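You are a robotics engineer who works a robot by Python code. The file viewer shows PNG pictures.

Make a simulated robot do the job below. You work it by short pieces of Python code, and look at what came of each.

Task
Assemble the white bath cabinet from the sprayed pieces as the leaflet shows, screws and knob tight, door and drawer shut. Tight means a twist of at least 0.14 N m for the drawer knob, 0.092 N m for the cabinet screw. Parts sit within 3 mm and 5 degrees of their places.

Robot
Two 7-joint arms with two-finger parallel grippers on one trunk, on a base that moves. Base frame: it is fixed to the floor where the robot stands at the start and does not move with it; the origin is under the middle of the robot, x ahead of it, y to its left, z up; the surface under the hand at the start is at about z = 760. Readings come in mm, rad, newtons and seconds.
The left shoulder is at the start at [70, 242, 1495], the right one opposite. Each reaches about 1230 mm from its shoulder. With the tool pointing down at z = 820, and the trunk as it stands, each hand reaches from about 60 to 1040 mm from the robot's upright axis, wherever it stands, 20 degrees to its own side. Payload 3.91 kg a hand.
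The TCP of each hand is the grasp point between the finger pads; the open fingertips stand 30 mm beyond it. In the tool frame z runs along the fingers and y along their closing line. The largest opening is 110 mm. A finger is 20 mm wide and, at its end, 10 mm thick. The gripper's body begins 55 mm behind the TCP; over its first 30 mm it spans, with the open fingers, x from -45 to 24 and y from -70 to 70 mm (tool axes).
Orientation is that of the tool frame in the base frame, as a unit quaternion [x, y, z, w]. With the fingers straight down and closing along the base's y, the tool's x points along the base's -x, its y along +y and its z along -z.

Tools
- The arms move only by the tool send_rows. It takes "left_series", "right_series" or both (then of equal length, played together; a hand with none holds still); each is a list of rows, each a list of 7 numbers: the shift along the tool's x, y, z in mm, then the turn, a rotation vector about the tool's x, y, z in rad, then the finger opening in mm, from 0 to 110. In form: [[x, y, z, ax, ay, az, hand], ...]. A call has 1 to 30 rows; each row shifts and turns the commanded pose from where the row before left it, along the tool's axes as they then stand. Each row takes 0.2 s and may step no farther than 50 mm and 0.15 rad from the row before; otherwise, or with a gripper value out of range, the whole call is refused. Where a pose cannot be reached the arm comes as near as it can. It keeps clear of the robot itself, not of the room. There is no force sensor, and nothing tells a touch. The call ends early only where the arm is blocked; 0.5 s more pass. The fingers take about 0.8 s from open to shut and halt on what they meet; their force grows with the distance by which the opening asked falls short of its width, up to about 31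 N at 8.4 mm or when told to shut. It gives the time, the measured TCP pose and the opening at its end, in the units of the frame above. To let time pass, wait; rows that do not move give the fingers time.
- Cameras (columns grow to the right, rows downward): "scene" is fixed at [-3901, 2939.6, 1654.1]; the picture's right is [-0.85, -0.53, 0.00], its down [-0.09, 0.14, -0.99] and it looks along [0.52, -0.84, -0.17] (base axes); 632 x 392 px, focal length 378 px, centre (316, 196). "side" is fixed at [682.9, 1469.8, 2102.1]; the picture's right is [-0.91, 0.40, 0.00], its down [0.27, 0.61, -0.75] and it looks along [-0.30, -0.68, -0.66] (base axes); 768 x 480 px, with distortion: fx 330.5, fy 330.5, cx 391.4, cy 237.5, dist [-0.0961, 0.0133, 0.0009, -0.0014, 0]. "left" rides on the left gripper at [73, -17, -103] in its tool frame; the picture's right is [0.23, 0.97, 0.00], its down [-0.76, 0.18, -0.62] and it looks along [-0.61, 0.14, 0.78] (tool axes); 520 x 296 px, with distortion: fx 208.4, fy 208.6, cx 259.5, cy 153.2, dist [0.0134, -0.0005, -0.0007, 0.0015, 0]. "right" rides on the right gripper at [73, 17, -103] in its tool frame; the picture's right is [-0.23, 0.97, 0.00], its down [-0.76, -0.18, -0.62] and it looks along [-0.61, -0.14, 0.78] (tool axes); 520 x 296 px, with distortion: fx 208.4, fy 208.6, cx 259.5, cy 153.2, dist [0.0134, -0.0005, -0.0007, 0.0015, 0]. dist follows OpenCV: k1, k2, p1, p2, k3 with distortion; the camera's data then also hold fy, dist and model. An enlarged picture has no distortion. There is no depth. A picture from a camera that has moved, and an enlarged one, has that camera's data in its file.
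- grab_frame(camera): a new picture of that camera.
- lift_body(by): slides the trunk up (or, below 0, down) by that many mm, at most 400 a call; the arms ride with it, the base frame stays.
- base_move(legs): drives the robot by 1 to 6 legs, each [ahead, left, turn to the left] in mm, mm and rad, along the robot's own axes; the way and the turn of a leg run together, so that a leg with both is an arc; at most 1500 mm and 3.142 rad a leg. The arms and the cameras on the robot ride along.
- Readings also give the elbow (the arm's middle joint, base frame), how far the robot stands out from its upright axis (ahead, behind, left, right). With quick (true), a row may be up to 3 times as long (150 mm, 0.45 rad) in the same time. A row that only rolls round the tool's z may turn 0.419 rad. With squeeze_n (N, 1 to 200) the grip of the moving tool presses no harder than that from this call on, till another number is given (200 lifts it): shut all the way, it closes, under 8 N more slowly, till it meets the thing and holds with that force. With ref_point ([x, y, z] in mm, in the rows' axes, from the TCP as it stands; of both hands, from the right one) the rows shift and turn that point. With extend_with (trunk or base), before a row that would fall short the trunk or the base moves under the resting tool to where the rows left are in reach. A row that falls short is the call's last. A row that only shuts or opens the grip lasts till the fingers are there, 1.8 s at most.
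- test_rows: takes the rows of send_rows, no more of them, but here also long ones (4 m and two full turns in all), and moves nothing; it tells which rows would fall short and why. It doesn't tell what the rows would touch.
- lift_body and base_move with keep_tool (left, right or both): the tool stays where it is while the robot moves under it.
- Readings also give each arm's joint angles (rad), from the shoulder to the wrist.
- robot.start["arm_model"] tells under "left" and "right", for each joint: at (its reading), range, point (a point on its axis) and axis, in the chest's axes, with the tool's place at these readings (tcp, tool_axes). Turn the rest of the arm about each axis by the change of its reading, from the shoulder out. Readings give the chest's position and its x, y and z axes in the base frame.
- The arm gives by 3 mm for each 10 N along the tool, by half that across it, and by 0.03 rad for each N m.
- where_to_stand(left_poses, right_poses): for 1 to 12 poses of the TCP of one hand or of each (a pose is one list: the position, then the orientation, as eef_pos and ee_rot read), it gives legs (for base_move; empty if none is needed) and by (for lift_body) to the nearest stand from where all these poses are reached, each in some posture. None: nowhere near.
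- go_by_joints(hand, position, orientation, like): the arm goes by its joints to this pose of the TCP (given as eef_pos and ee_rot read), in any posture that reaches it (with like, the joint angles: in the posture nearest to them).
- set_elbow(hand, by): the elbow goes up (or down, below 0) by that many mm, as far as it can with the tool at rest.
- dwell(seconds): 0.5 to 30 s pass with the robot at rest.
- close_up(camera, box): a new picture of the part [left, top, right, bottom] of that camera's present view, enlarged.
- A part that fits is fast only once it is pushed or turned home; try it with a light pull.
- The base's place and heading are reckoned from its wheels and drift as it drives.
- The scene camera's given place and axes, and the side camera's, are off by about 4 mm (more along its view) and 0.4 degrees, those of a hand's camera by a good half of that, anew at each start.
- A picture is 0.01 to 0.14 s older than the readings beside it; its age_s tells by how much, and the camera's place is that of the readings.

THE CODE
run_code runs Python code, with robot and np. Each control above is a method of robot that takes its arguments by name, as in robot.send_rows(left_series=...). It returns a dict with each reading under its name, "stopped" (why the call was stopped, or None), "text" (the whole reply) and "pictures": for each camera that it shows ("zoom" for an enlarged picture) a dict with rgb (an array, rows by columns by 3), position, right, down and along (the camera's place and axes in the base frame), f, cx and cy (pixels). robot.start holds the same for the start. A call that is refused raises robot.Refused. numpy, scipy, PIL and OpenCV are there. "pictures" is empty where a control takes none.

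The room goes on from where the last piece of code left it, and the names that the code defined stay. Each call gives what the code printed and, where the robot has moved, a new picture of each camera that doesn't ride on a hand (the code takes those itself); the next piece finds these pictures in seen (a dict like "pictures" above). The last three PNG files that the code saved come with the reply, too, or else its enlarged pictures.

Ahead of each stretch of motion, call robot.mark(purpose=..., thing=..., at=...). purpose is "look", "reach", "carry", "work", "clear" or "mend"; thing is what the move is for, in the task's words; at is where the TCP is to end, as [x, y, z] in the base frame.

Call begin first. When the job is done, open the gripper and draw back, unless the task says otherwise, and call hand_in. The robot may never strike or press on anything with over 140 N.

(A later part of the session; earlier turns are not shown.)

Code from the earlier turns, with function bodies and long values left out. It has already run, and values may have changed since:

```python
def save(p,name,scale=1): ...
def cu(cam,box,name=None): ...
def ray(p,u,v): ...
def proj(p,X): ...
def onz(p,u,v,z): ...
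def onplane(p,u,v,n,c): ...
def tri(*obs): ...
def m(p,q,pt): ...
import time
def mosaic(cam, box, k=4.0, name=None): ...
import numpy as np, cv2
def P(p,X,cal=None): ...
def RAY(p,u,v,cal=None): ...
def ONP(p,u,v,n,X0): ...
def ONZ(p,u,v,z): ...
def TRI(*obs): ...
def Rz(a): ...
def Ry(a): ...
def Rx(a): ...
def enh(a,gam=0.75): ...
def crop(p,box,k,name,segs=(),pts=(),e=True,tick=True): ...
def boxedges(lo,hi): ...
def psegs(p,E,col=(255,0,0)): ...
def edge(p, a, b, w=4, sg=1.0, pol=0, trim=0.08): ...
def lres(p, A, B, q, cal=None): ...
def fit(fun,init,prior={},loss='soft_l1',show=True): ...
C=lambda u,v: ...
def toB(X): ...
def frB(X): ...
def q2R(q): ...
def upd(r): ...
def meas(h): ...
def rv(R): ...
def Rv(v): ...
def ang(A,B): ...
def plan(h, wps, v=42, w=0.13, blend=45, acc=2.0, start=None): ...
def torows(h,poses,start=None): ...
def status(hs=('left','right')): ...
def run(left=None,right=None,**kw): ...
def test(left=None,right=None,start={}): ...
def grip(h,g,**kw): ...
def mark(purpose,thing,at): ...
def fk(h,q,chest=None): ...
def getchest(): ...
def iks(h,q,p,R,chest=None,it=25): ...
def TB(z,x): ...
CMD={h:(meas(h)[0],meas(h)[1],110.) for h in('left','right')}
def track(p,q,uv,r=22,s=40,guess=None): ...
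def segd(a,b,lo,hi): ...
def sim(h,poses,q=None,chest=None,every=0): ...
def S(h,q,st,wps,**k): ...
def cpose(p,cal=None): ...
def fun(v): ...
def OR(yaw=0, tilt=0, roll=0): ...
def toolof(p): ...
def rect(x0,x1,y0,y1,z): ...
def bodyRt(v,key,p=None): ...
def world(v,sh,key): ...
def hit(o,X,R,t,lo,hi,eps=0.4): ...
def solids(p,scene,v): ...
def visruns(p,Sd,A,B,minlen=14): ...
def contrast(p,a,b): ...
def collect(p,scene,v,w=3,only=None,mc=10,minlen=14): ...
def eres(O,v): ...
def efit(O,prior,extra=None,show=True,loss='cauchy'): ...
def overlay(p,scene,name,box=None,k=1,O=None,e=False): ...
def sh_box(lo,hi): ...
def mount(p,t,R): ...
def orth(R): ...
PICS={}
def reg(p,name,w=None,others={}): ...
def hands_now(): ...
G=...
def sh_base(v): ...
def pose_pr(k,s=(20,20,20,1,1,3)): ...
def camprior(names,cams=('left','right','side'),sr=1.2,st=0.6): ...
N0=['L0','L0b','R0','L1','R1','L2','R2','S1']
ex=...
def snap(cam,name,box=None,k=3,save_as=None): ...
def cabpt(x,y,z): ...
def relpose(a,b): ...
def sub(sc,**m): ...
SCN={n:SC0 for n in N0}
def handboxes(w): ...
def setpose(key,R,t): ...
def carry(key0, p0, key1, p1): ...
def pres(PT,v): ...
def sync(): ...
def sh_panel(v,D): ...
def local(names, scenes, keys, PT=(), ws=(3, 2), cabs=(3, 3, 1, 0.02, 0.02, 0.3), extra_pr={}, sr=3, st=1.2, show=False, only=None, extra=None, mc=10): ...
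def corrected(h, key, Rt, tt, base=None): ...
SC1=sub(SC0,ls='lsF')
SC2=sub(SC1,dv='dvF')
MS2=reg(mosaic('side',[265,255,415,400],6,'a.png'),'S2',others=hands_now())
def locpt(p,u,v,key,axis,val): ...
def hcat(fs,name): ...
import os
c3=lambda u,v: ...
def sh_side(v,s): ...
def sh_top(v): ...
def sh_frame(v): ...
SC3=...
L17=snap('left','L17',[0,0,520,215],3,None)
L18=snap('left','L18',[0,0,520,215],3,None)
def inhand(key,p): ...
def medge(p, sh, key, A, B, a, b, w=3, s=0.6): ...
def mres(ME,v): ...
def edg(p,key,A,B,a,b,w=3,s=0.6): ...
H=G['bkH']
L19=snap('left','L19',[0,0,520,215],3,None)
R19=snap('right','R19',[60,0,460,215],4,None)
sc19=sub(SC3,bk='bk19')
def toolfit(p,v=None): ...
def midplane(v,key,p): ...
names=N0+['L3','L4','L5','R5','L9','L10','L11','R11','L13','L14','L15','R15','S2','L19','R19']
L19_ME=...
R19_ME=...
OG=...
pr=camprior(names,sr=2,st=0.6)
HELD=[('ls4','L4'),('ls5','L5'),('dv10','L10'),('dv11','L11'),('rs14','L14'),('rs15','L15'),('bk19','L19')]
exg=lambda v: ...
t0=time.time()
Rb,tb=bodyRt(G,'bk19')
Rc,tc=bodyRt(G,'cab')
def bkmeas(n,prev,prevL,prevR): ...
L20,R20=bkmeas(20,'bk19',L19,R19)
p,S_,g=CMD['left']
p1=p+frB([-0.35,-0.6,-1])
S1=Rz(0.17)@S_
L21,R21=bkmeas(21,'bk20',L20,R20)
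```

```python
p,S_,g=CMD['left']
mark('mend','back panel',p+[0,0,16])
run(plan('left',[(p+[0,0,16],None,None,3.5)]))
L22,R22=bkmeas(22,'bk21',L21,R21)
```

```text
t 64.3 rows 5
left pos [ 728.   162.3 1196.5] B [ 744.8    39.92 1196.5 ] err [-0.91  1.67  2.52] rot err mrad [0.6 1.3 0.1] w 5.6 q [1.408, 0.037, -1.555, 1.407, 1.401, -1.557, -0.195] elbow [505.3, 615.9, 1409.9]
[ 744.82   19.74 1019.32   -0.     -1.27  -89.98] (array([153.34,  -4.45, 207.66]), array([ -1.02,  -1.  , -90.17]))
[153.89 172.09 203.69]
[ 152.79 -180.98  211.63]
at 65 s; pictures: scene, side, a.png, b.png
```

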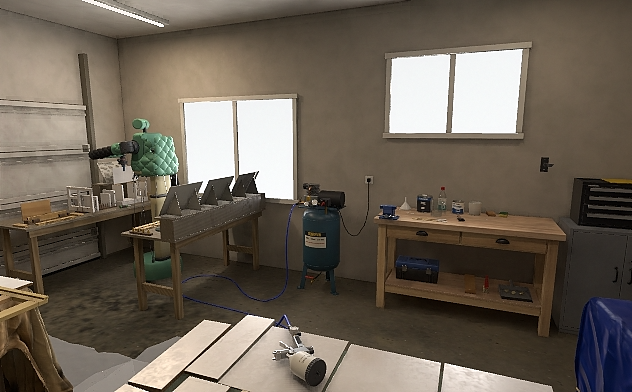

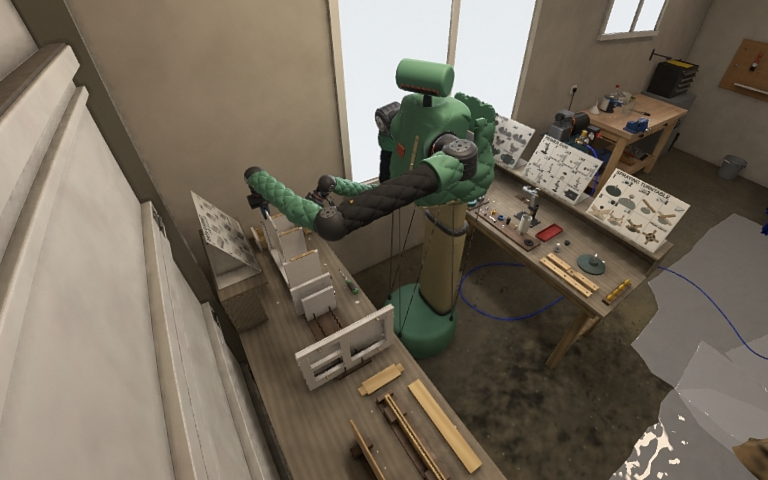

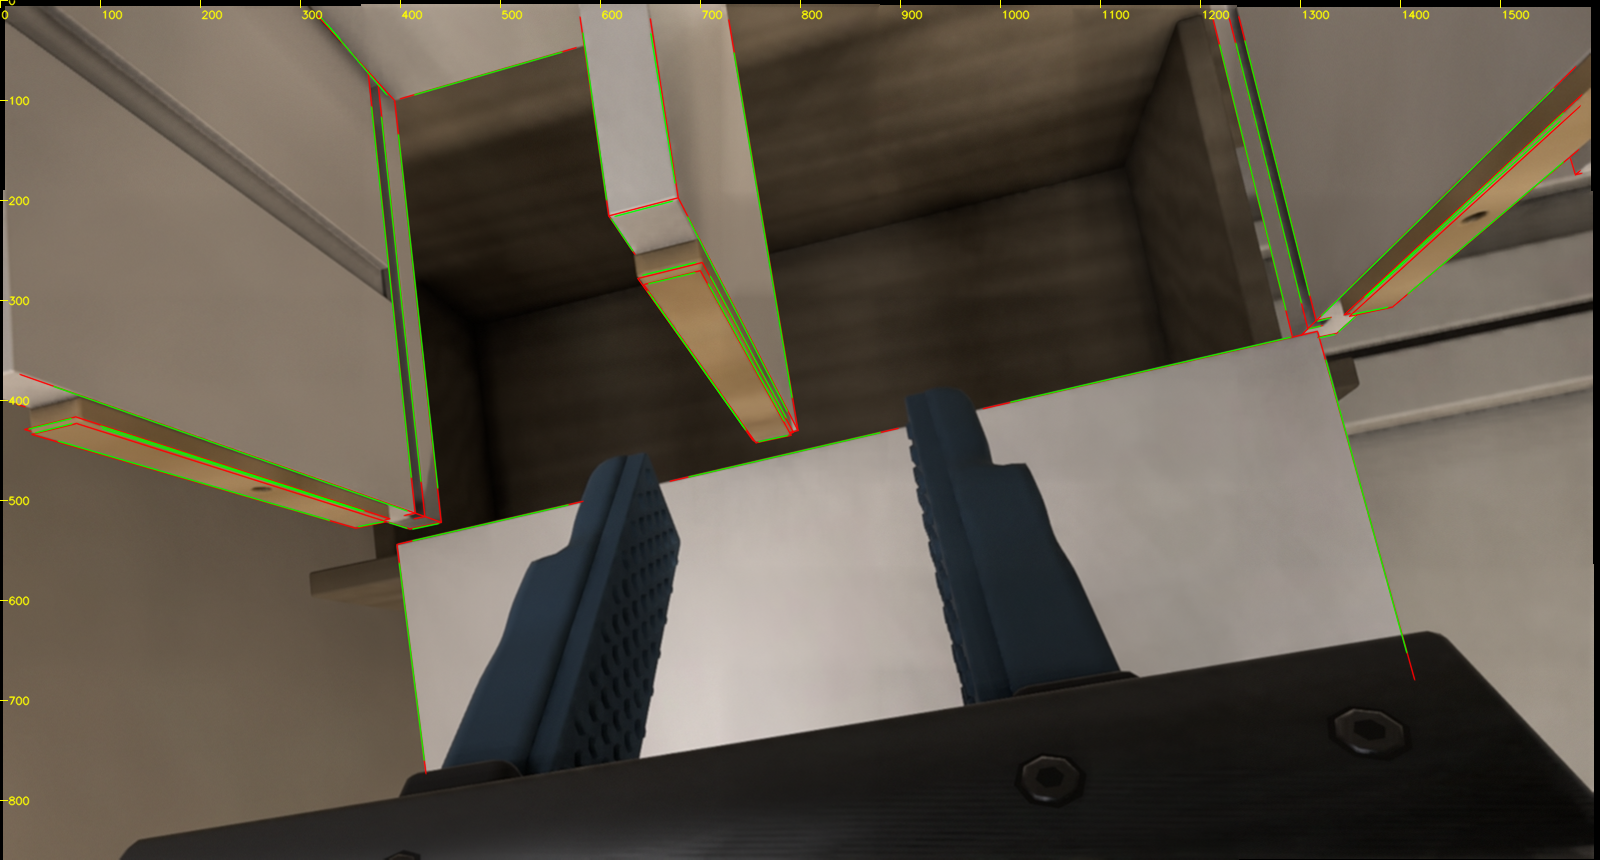

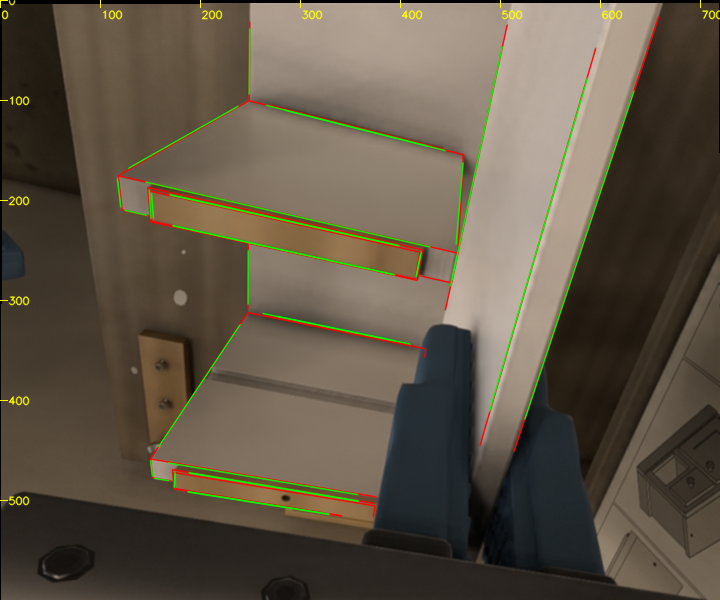

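```python
Rc,tc=bodyRt(G,'cab')
p1,S1=corrected('left','bk22',Rc@Rz(-89.92),cabpt(154.7,-0.1,202.6));print(toB(p1-CMD['left'][0]),np.degrees(rv(S1@CMD['left'][1].T)))
mark('carry','back panel',p1)
run(plan('left',[(p1,S1,None,3)],w=0.012))
L23,R23=bkmeas(23,'bk22',L22,R22)
S23=reg(mosaic('side',[235,205,345,285],6,None),'S23',others=hands_now())
overlay(S23,sub(SC3,bk='bk23'),'c.png',k=2)
```

```text
[ 1.24  0.42 -4.69] [1.27 0.2  0.26]
t 70.6 rows 29
left pos [ 727.5  163.2 1190.5] B [ 744.46   40.89 1190.5 ] err [-2.56  1.95  1.2 ] rot err mrad [2.  4.  1.6] w 5.6 q [1.408, 0.03, -1.564, 1.395, 1.398, -1.569, -0.192] elbow [503.6, 612.7, 1404.0]
[ 745.75   23.86 1013.12   -0.03   -0.04  -89.67] (array([154.28,  -0.33, 201.46]), array([ -0.07,  -0.01, -89.88]))
[153.9  176.25 201.31]
[ 154.66 -176.91  201.62]
at 71 s; pictures: scene, side, a.png, b.png, c.png
```

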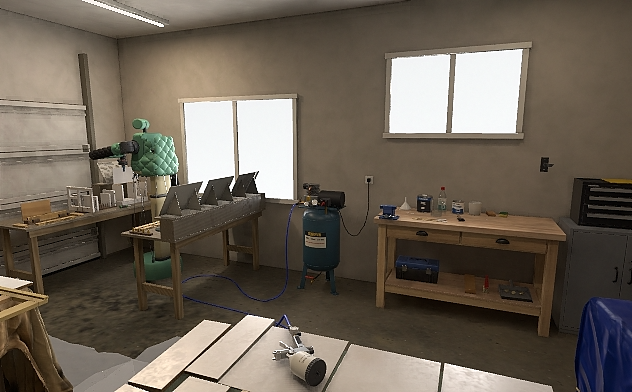

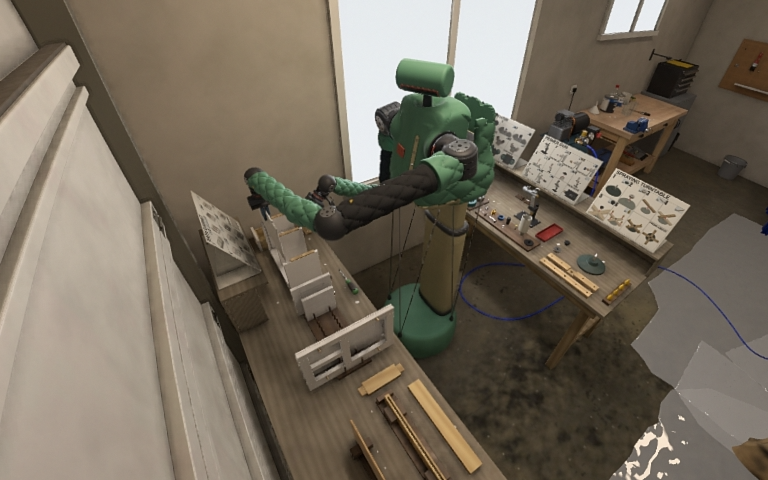

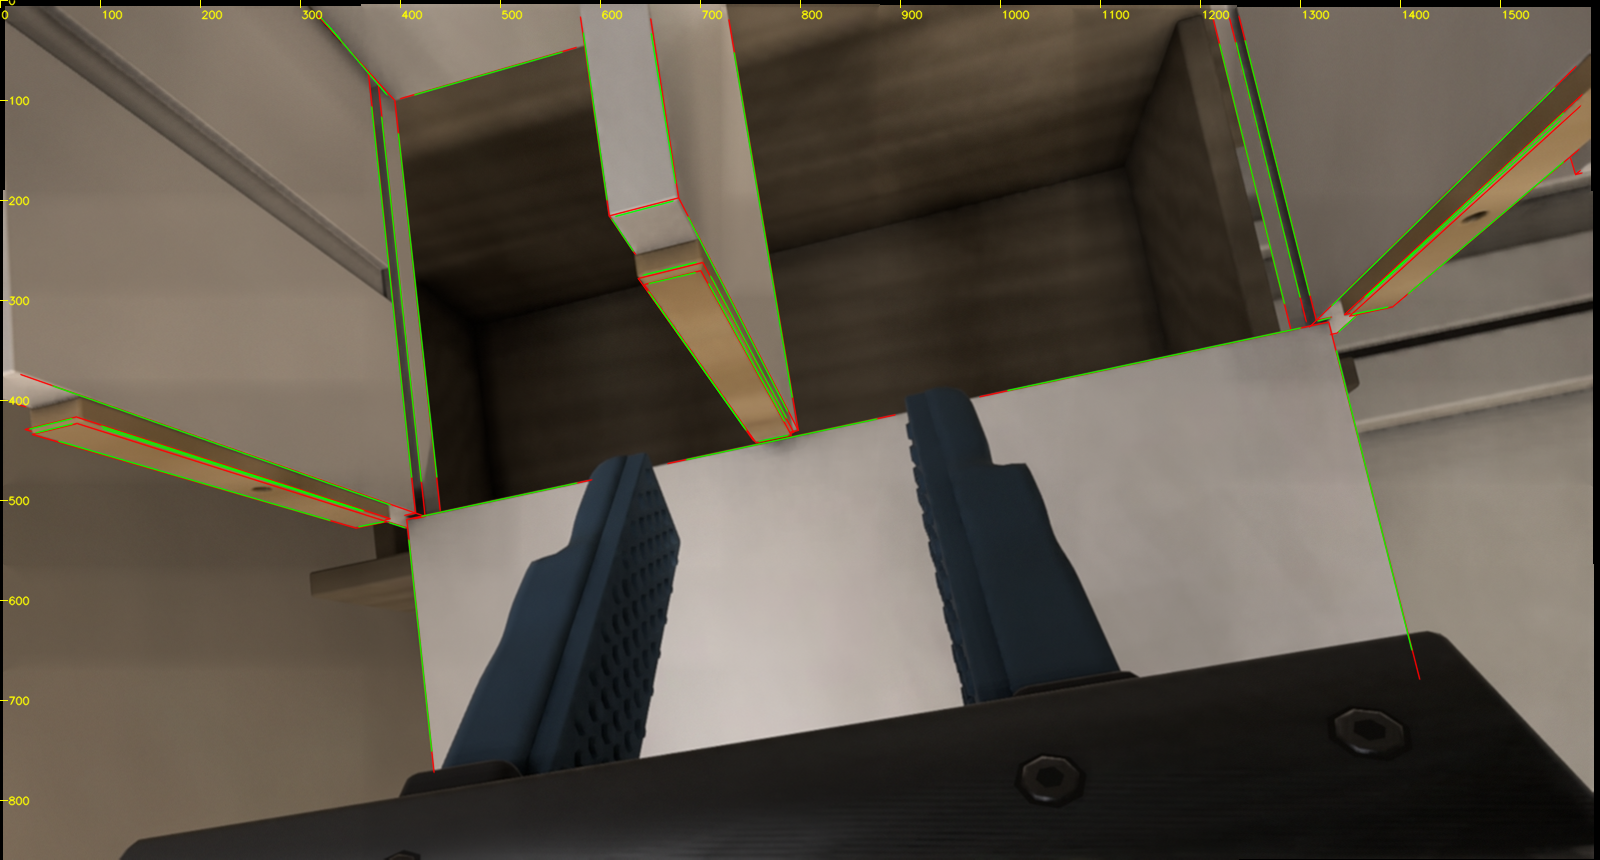

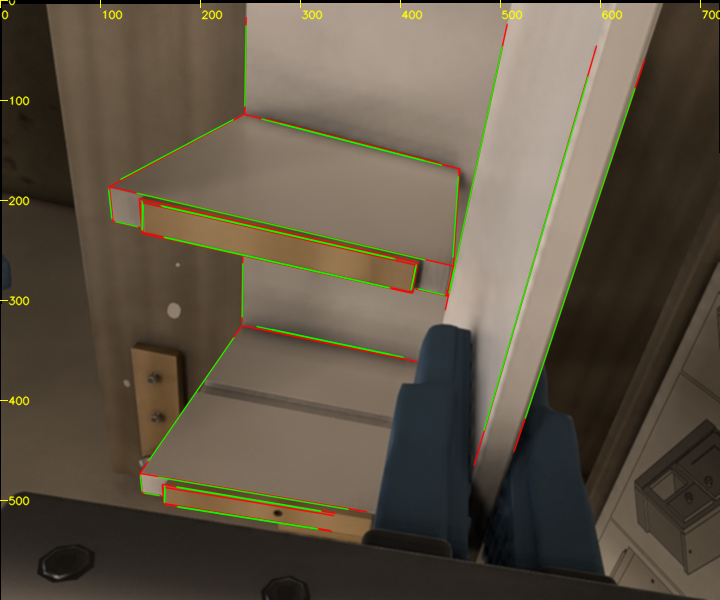

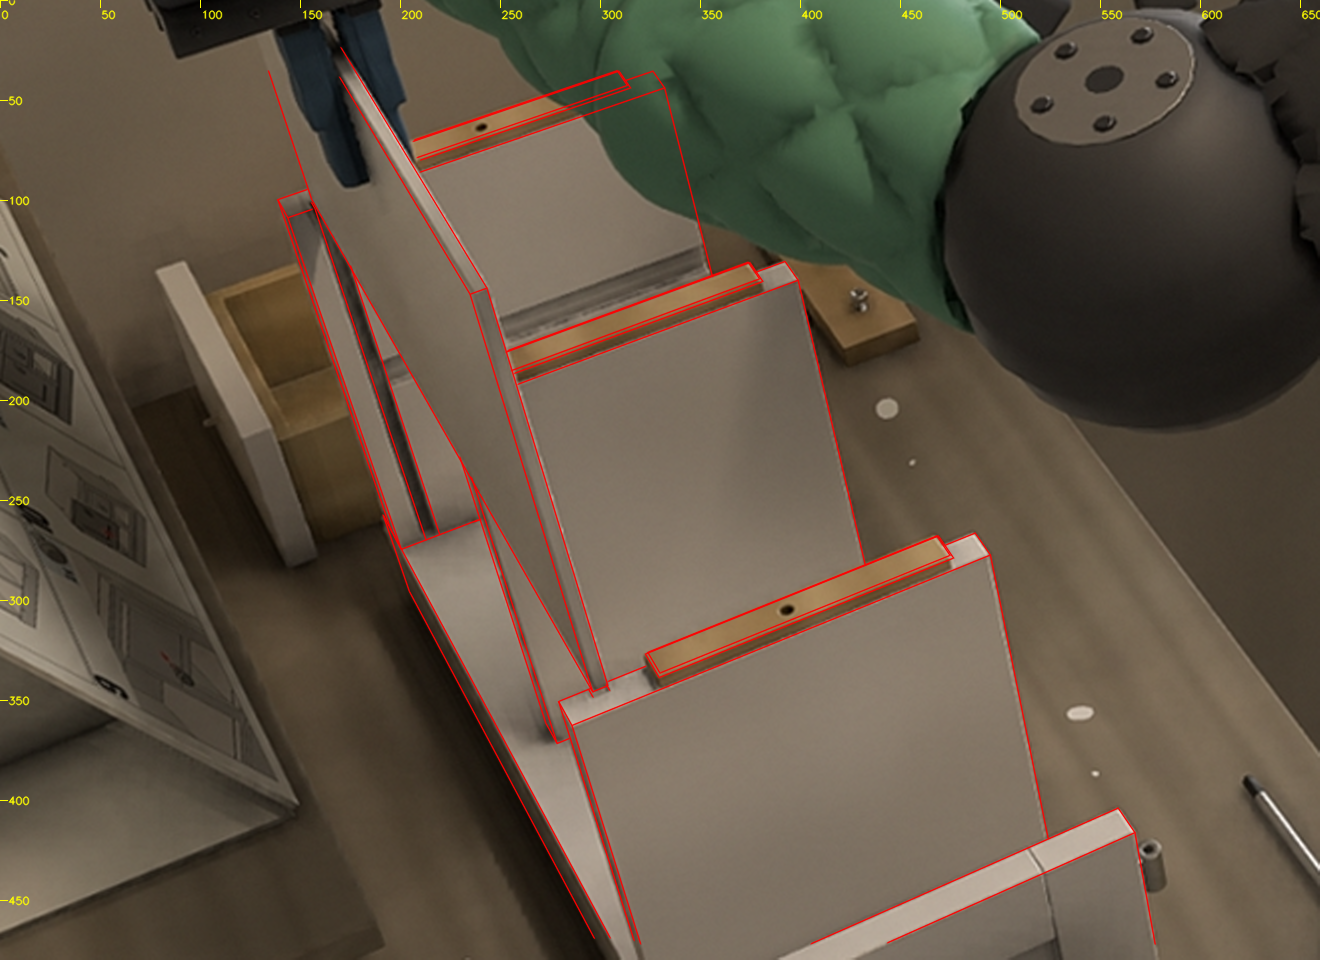

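```python
p,S_,g=CMD['left']
mark('work','back panel',p-[0,0,201])
run(plan('left',[(p+frB([0.3,0.2,-6]),None,None,3)]))
L24,R24=bkmeas(24,'bk23',L23,R23)
os.remove('b.png')
```

```text
t 71.7 rows 3
left pos [ 728.4  162.7 1185.5] B [ 745.26   40.25 1185.5 ] err [-1.93  1.2   2.2 ] rot err mrad [18.7  8.2  1.6] w 5.9 q [1.407, 0.023, -1.571, 1.384, 1.396, -1.58, -0.194] elbow [505.7, 606.6, 1405.6]
[ 746.7    27.55 1007.39   -0.21    1.11  -89.53] (array([155.25,   3.36, 195.73]), array([  0.69,   1.04, -89.73]))
[154.43 179.9  199.11]
[ 156.06 -173.19  192.35]
at 72 s; pictures: scene, side, a.png
```

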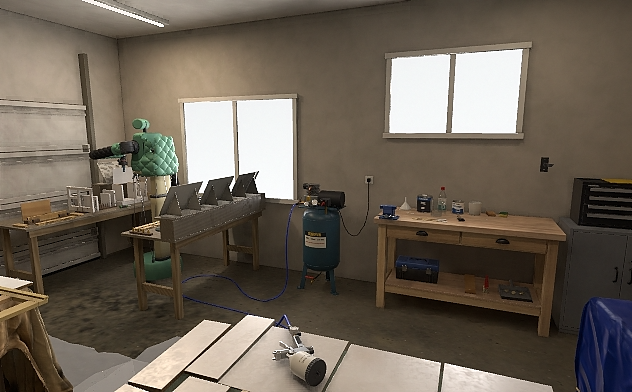

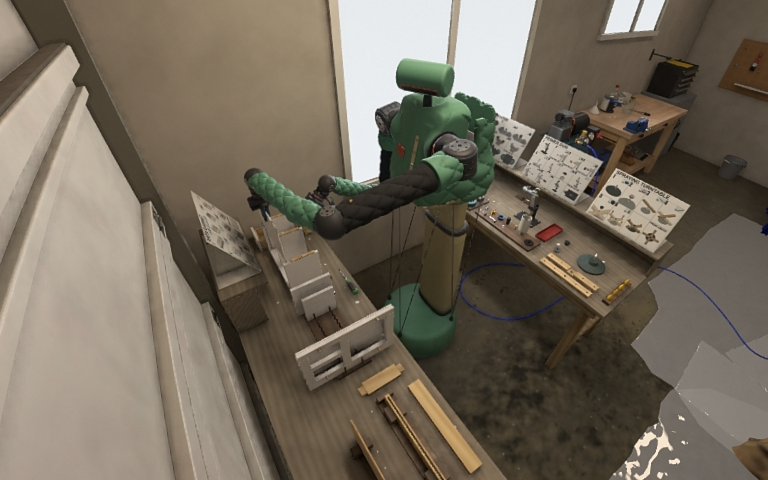

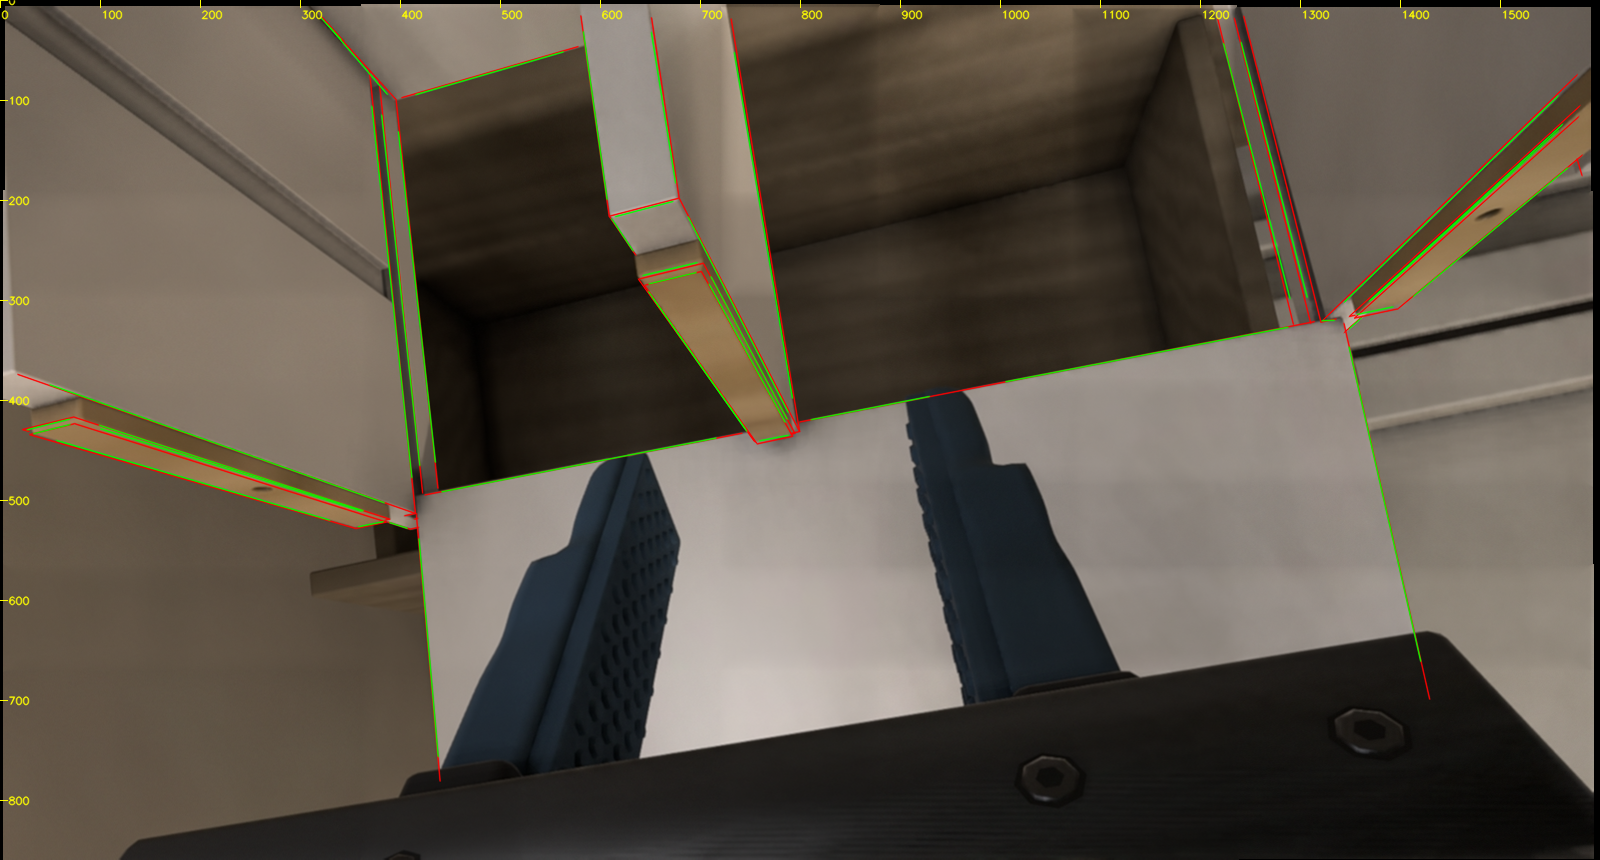

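```python
S24=reg(mosaic('side',[235,205,345,285],6,None),'S24',others=hands_now())
R24z=reg(mosaic('right',[350,55,436,105],6,None),'R24z',44);R24y=reg(mosaic('right',[120,100,206,150],6,None),'R24y',44)
hcat([crop(S23,[270,315,330,375],8,None),crop(S24,[270,315,330,375],8,None),crop(MS2,[90,20,150,80],8,None)],'a.png')
hcat([crop(R24z,[200,100,320,200],5,None),crop(R24y,[210,110,330,210],5,None)],'b.png')
hcat([crop(S23,[125,75,185,135],8,None),crop(S24,[125,75,185,135],8,None)],'c.png')
```

```text
at 72 s; pictures: a.png, b.png, c.png
```

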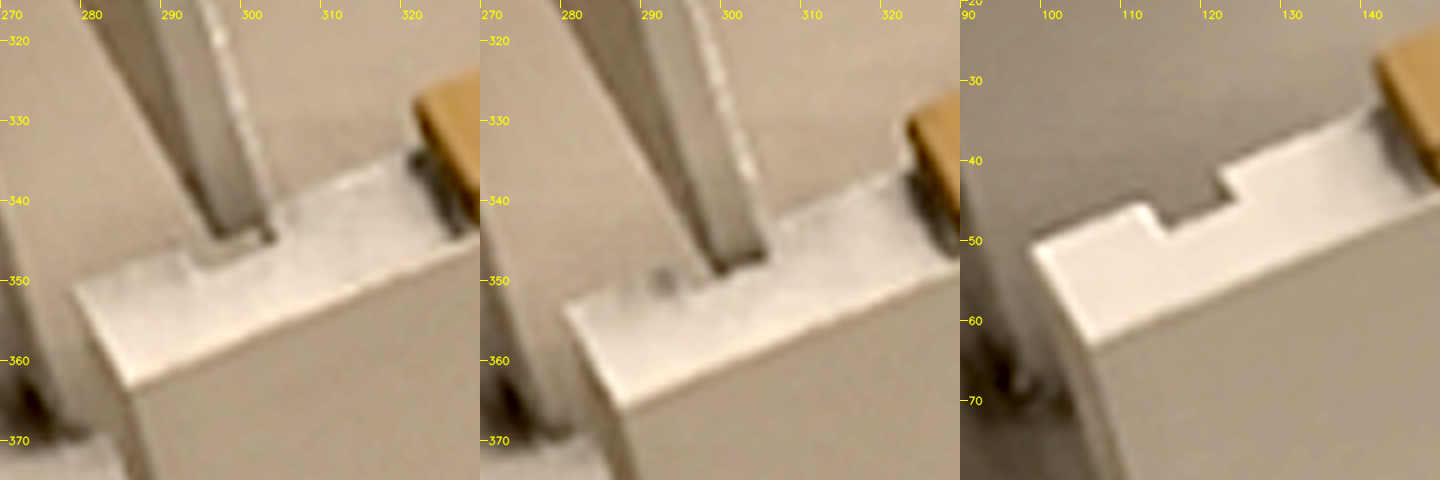

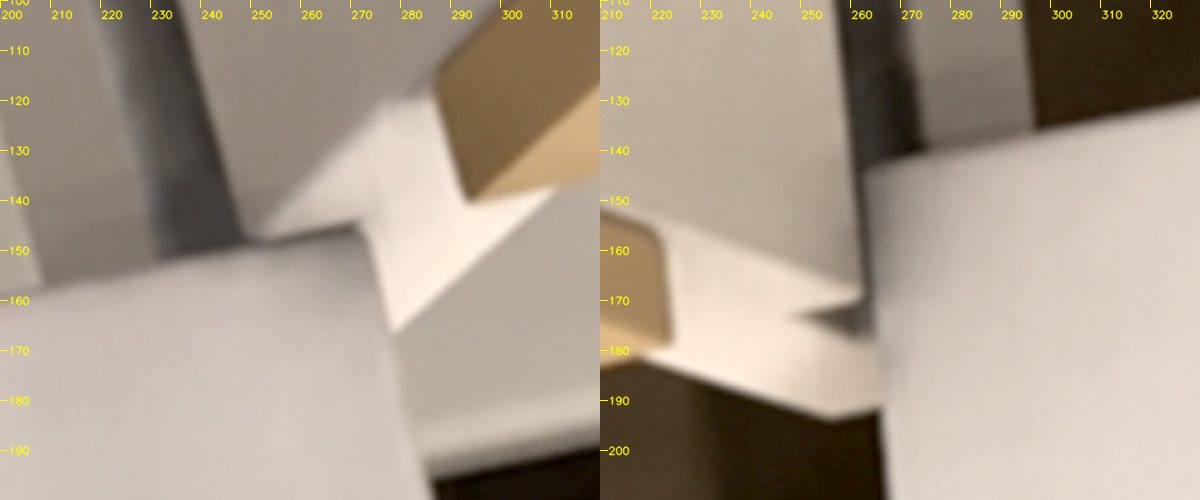

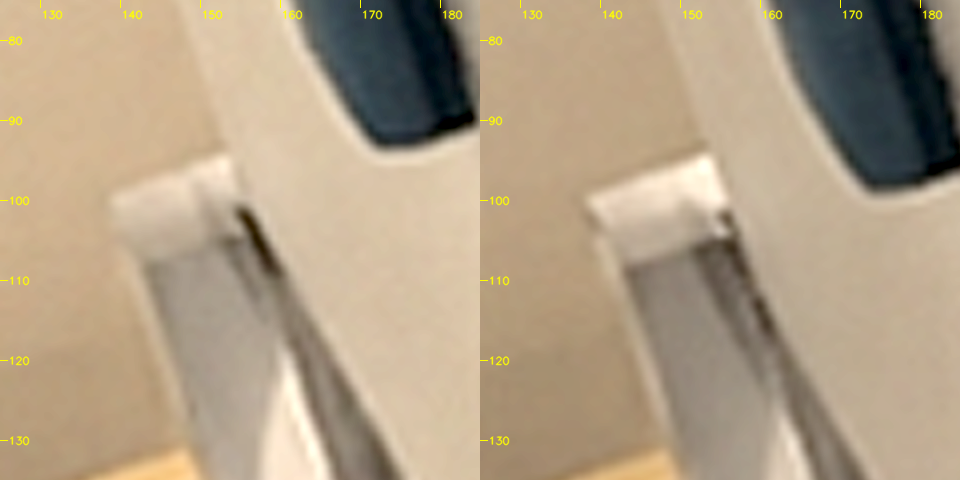

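```python
p,S_,g=CMD['left']
mark('mend','back panel',p+[0,0,3])
run([(p+frB([0.1,-0.1,1.5]),Rz(-0.05)@S_,0),(p+frB([0.3,-0.2,3]),Rz(-0.15)@S_,0),(p+frB([0.55,-0.3,3]),Rz(-0.3)@S_,0)])
L25,R25=bkmeas(25,'bk24',L24,R24)
def ends(n):
    S=reg(mosaic('side',[235,205,345,285],6,None),'S%d'%n,others=hands_now())
    a=mosaic('right',[350,55,436,105],6,None);b=mosaic('right',[120,100,206,150],6,None)
    hcat([crop(S,[270,315,330,375],8,None),crop(a,[200,100,320,200],4.5,None),crop(b,[210,110,330,210],4.5,None)],'b.png')
ends(25);os.remove('a.png')
```

```text
t 72.8 rows 3
left pos [ 728.3  161.5 1186.3] B [ 744.97   39.08 1186.3 ] err [-2.62  0.21  0.  ] rot err mrad [3.6 2.7 2.5] w 5.9 q [1.405, 0.026, -1.566, 1.388, 1.395, -1.571, -0.201] elbow [504.3, 611.8, 1403.6]
[ 746.74   25.8  1004.93   -0.29    0.5   -89.89] (array([155.27,   1.6 , 193.27]), array([  0.15,   0.62, -90.09]))
[155.56 178.17 194.78]
[ 154.99 -174.97  191.76]
at 73 s; pictures: scene, side, b.png
```

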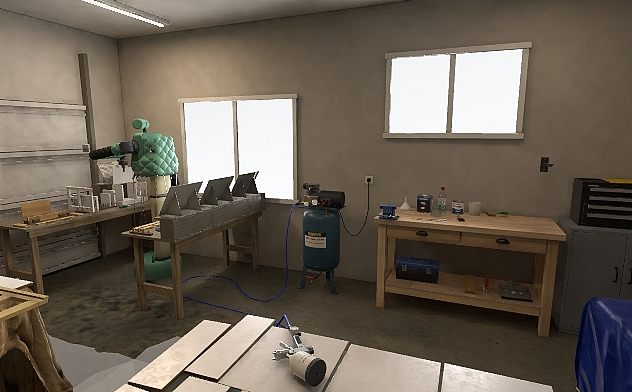

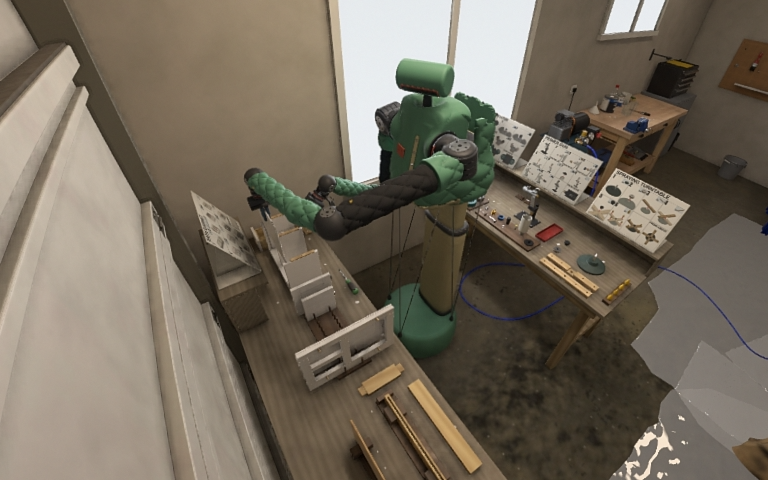

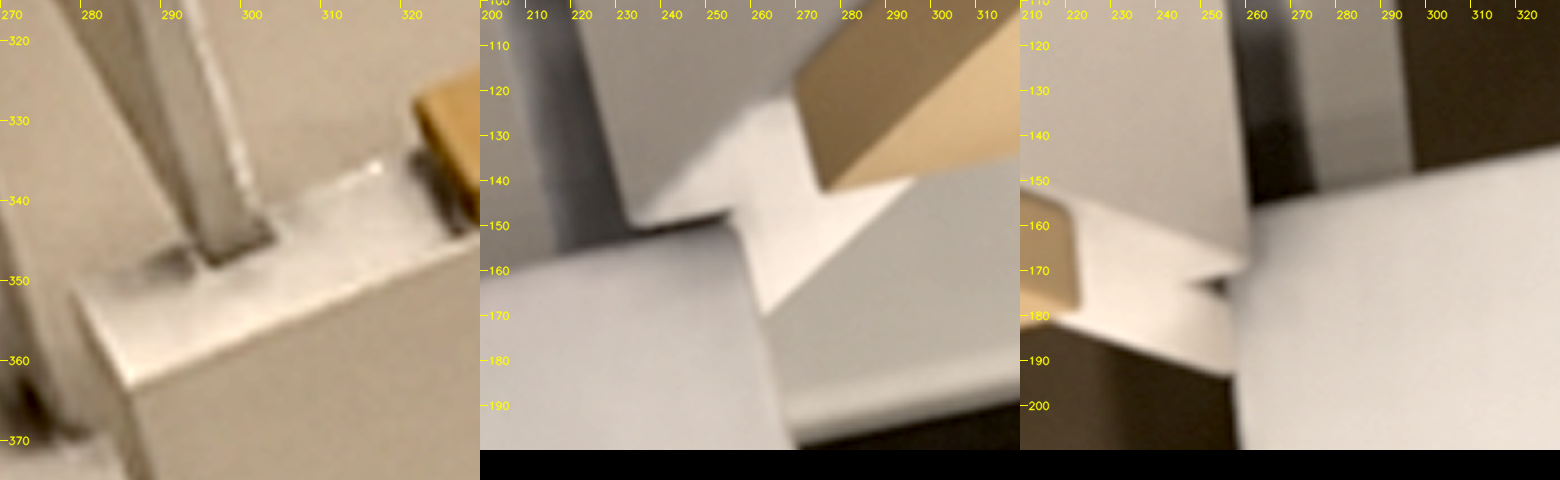

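```python
p,S_,g=CMD['left']
mark('work','back panel',p-[0,0,196])
run(plan('left',[(p+frB([0,0,-6]),None,None,3)]))
ends(26)
```

```text
t 73.7 rows 3
left pos [ 728.2  162.  1179.9] B [ 744.95   39.59 1179.9 ] err [-2.72  0.71 -0.4 ] rot err mrad [-0.5  1.   2.4] w 5.9 q [1.398, 0.026, -1.567, 1.388, 1.388, -1.562, -0.202] elbow [503.1, 611.0, 1401.0]
at 74 s; pictures: scene, side, b.png
```

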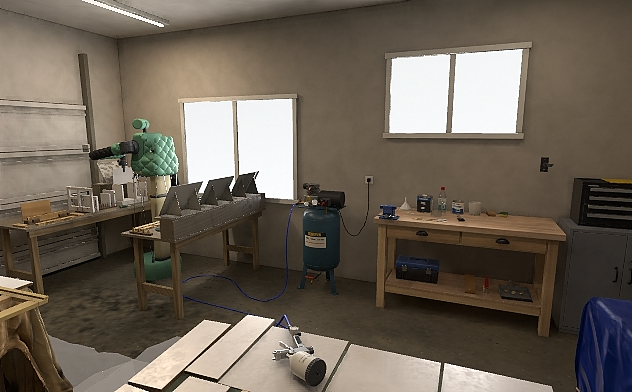

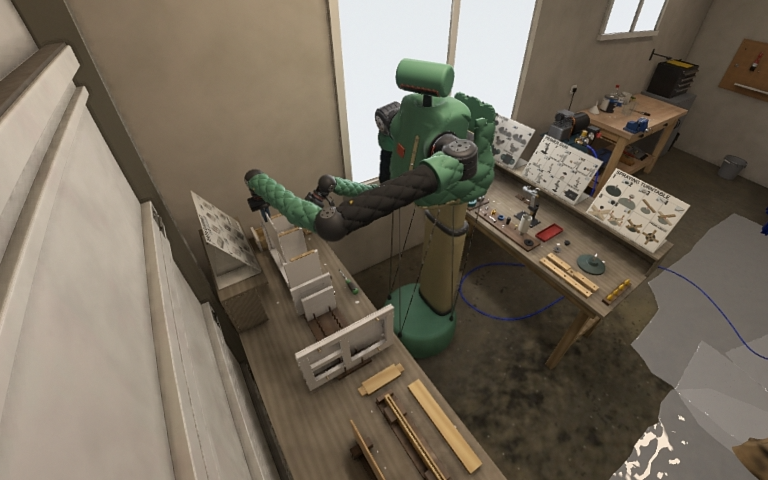

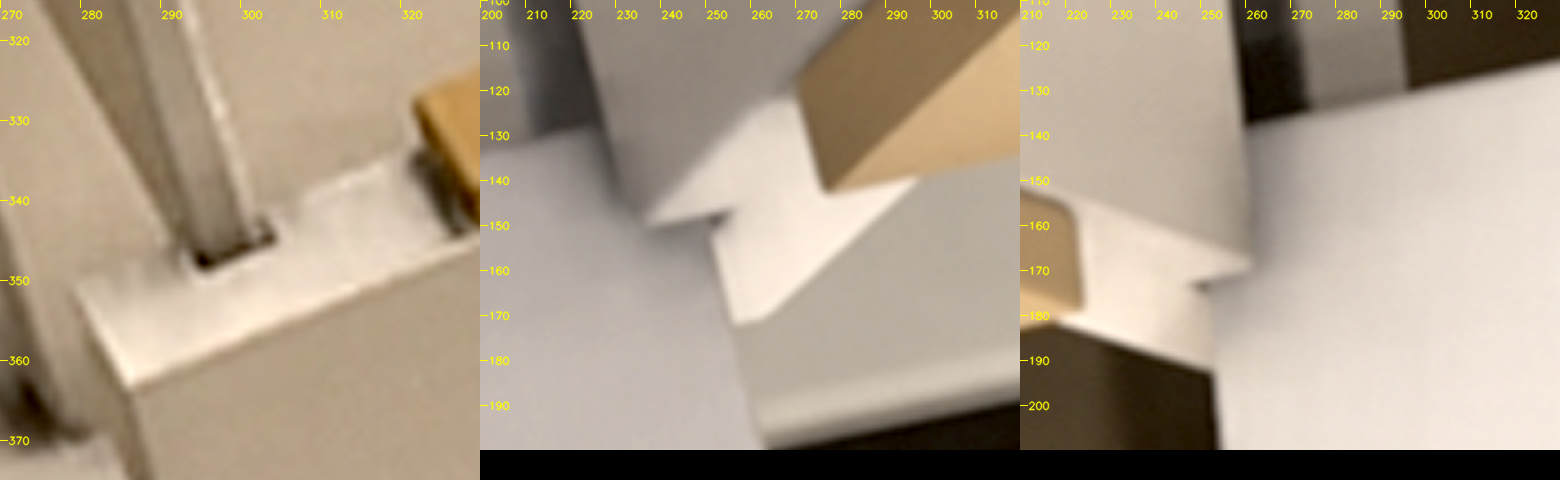

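```python
p,S_,g=CMD['left']
run(plan('left',[(p+frB([0.5,0,-70]),None,None,14)]))
p,S_,g=CMD['left'];m,Rm=meas('left')
if abs(m[2]-p[2])<3 and ang(Rm,S_)<0.018:
    run(plan('left',[(p+frB([0.3,0,-122]),None,None,18)]))
L27=snap('left','L27',[100,0,340,200],3,None);R27=snap('right','R27',[60,0,460,215],4,None)
G['dp_R27']=G['dp_R23'].copy();sync()
SC4=sub(SC3,bk='bkF')
overlay(R27,SC4,'a.png');overlay(L27,SC4,'b.png')
```

```text
t 75.4 rows 6
left pos [ 728.4  162.7 1110.4] B [ 745.26   40.25 1110.4 ] err [-3.01  1.33  0.1 ] rot err mrad [-0.5  1.   2.4] w 5.9 q [1.326, 0.017, -1.609, 1.344, 1.328, -1.497, -0.222] elbow [494.0, 603.2, 1366.2]
t 77.3 rows 8
left pos [728.1 162.8 988.9] B [744.98  40.4  988.9 ] err [-3.61  1.38  0.6 ] rot err mrad [-3.6  3.6  2.5] w 5.8 q [1.215, -0.017, -1.682, 1.22, 1.25, -1.375, -0.271] elbow [480.8, 581.5, 1302.0]
at 77 s; pictures: scene, side, a.png, b.png
```

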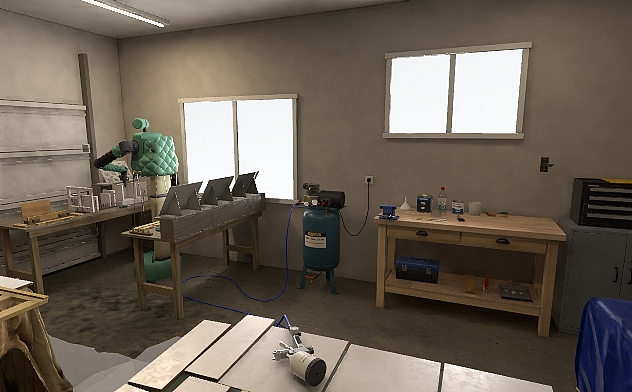

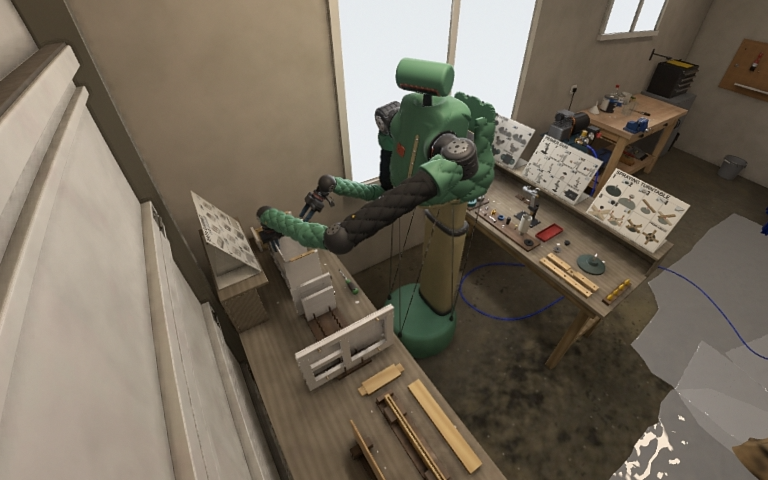

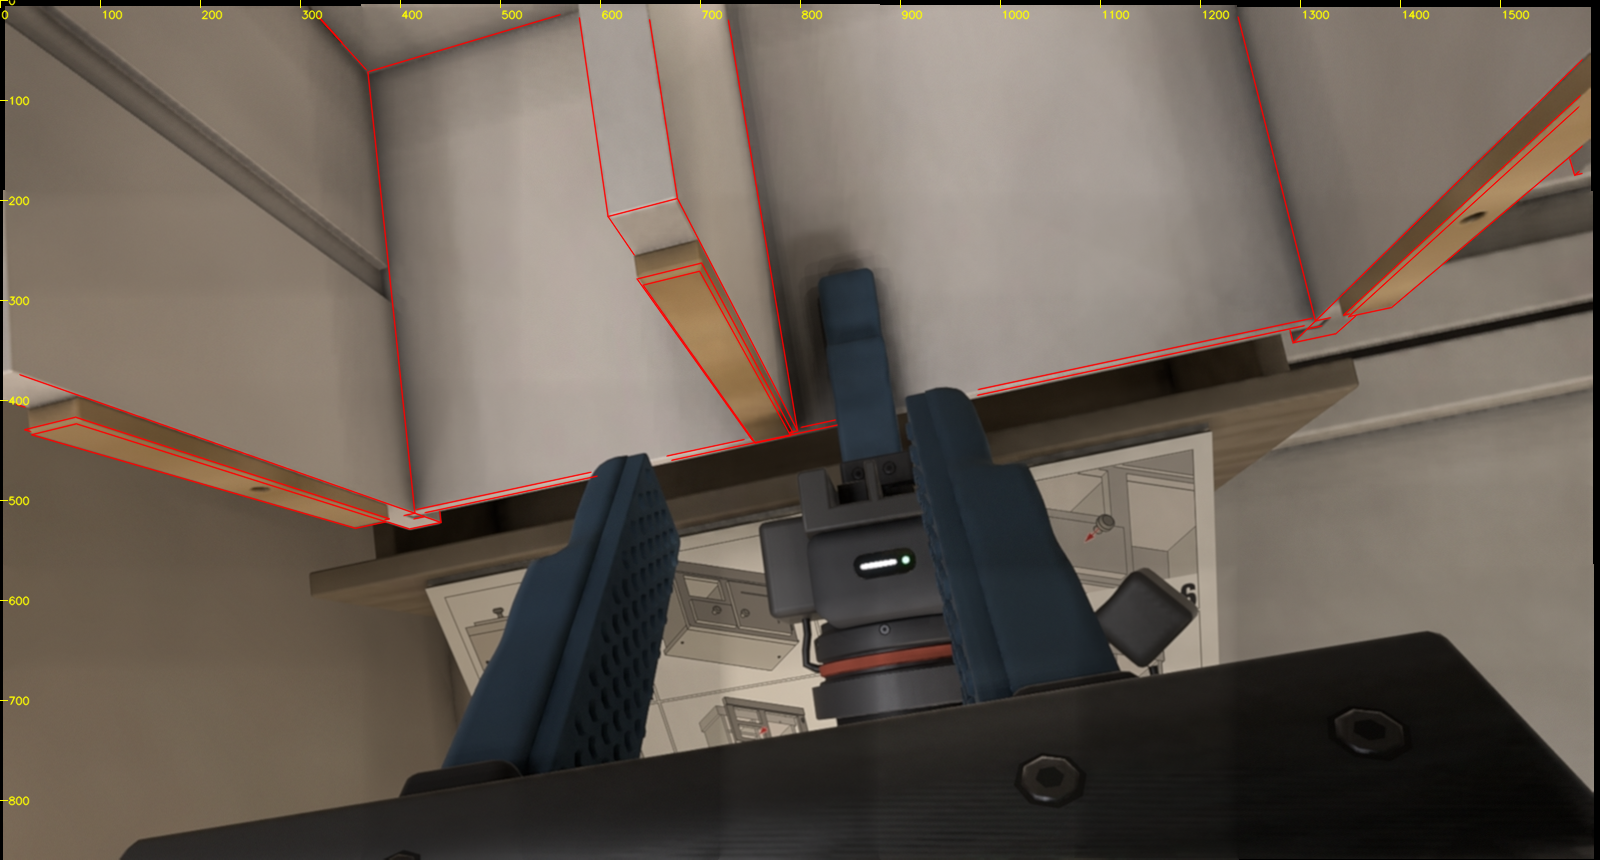

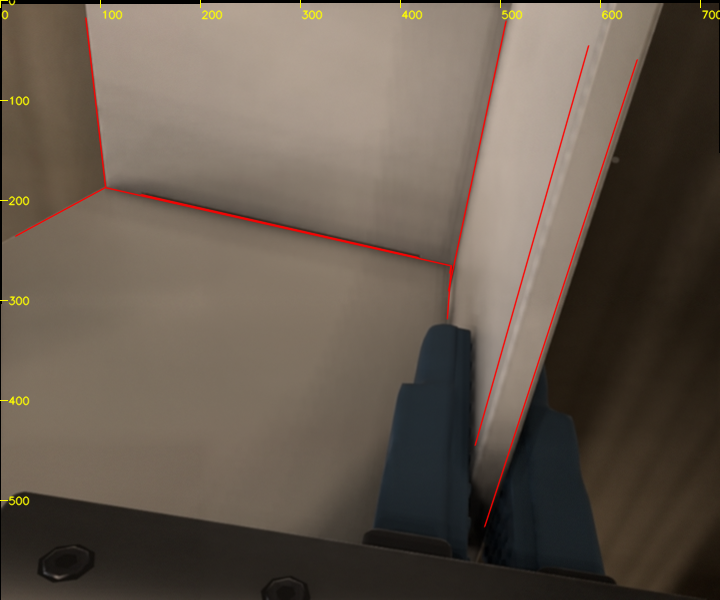

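```python
S27=reg(mosaic('side',[235,190,320,265],6,None),'S27',others=hands_now())
t,R=meas('left')
def tsegs(p,t,R,boxes,col=(255,0,0)):
    out=[]
    for lo,hi in boxes: out+=psegs(p,boxedges(lo,hi)@R.T+t,col)
    return out
crop(S27,[60,80,330,360],3.5,'a.png',tsegs(S27,t,R,[([-24,-50,-100],[24,50,-55])]))
t2,R2=toolfit(R27)
crop(S23,[0,0,300,200],3.5,'b.png')
# own body as the left camera sees it
tl,Rl=toolfit(L17)
for uv in[(320,492),(1228,635),(187,641)]:
    print([ (Rl.T@(ONP(L17,*uv,Rl[:,0],tl+Rl[:,0]*x)-tl)).round(1) for x in(18,21,24)])
tl,Rl=meas('left')
for uv in[(763,522),(768,615),(810,540),(812,630),(822,660),(815,690),(800,475),(1142,570),(1197,612),(1142,665),(1093,617)]:
    print(uv,[ (Rl.T@(ONP(R27,*uv,Rl[:,1],tl+Rl[:,1]*y)-tl)).round(1) for y in(-50,-25)])
```

```text
[array([ 18. , -58.1, -51.2]), array([ 21., -56., -54.]), array([ 24. , -53.9, -56.7])]
[array([ 18. ,  61.7, -51.2]), array([ 21. ,  57.6, -54. ]), array([ 24. ,  53.6, -56.7])]
[array([ 18. , -58.4, -71.4]), array([ 21. , -56.3, -73.1]), array([ 24. , -54.2, -74.9])]
(763, 522) [array([-37.7, -50. , -67.2]), array([-42.1, -25. , -61.3])]
(768, 615) [array([-40.1, -50. , -97. ]), array([-44.7, -25. , -93.9])]
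(810, 540) [array([-23.6, -50. , -75.5]), array([-26.5, -25. , -70.3])]
(812, 630) [array([ -26.9,  -50. , -103.8]), array([ -30.2,  -25. , -101.4])]
(822, 660) [array([ -25.1,  -50. , -113.5]), array([ -28.2,  -25. , -112. ])]
(815, 690) [array([ -28.6,  -50. , -122.4]), array([ -32. ,  -25. , -121.8])]
(800, 475) [array([-23.9, -50. , -54.2]), array([-26.8, -25. , -47. ])]
(1142, 570) [array([  72.9,  -50. , -100.9]), array([ 79.3, -25. , -98.2])]
(1197, 612) [array([  85.7,  -50. , -115.5]), array([  93.4,  -25. , -114.2])]
(1142, 665) [array([  68. ,  -50. , -128.5]), array([  74. ,  -25. , -128.5])]
(1093, 617) [array([  56.8,  -50. , -112.5]), array([  61.7,  -25. , -111. ])]
at 77 s; pictures: a.png, b.png
```

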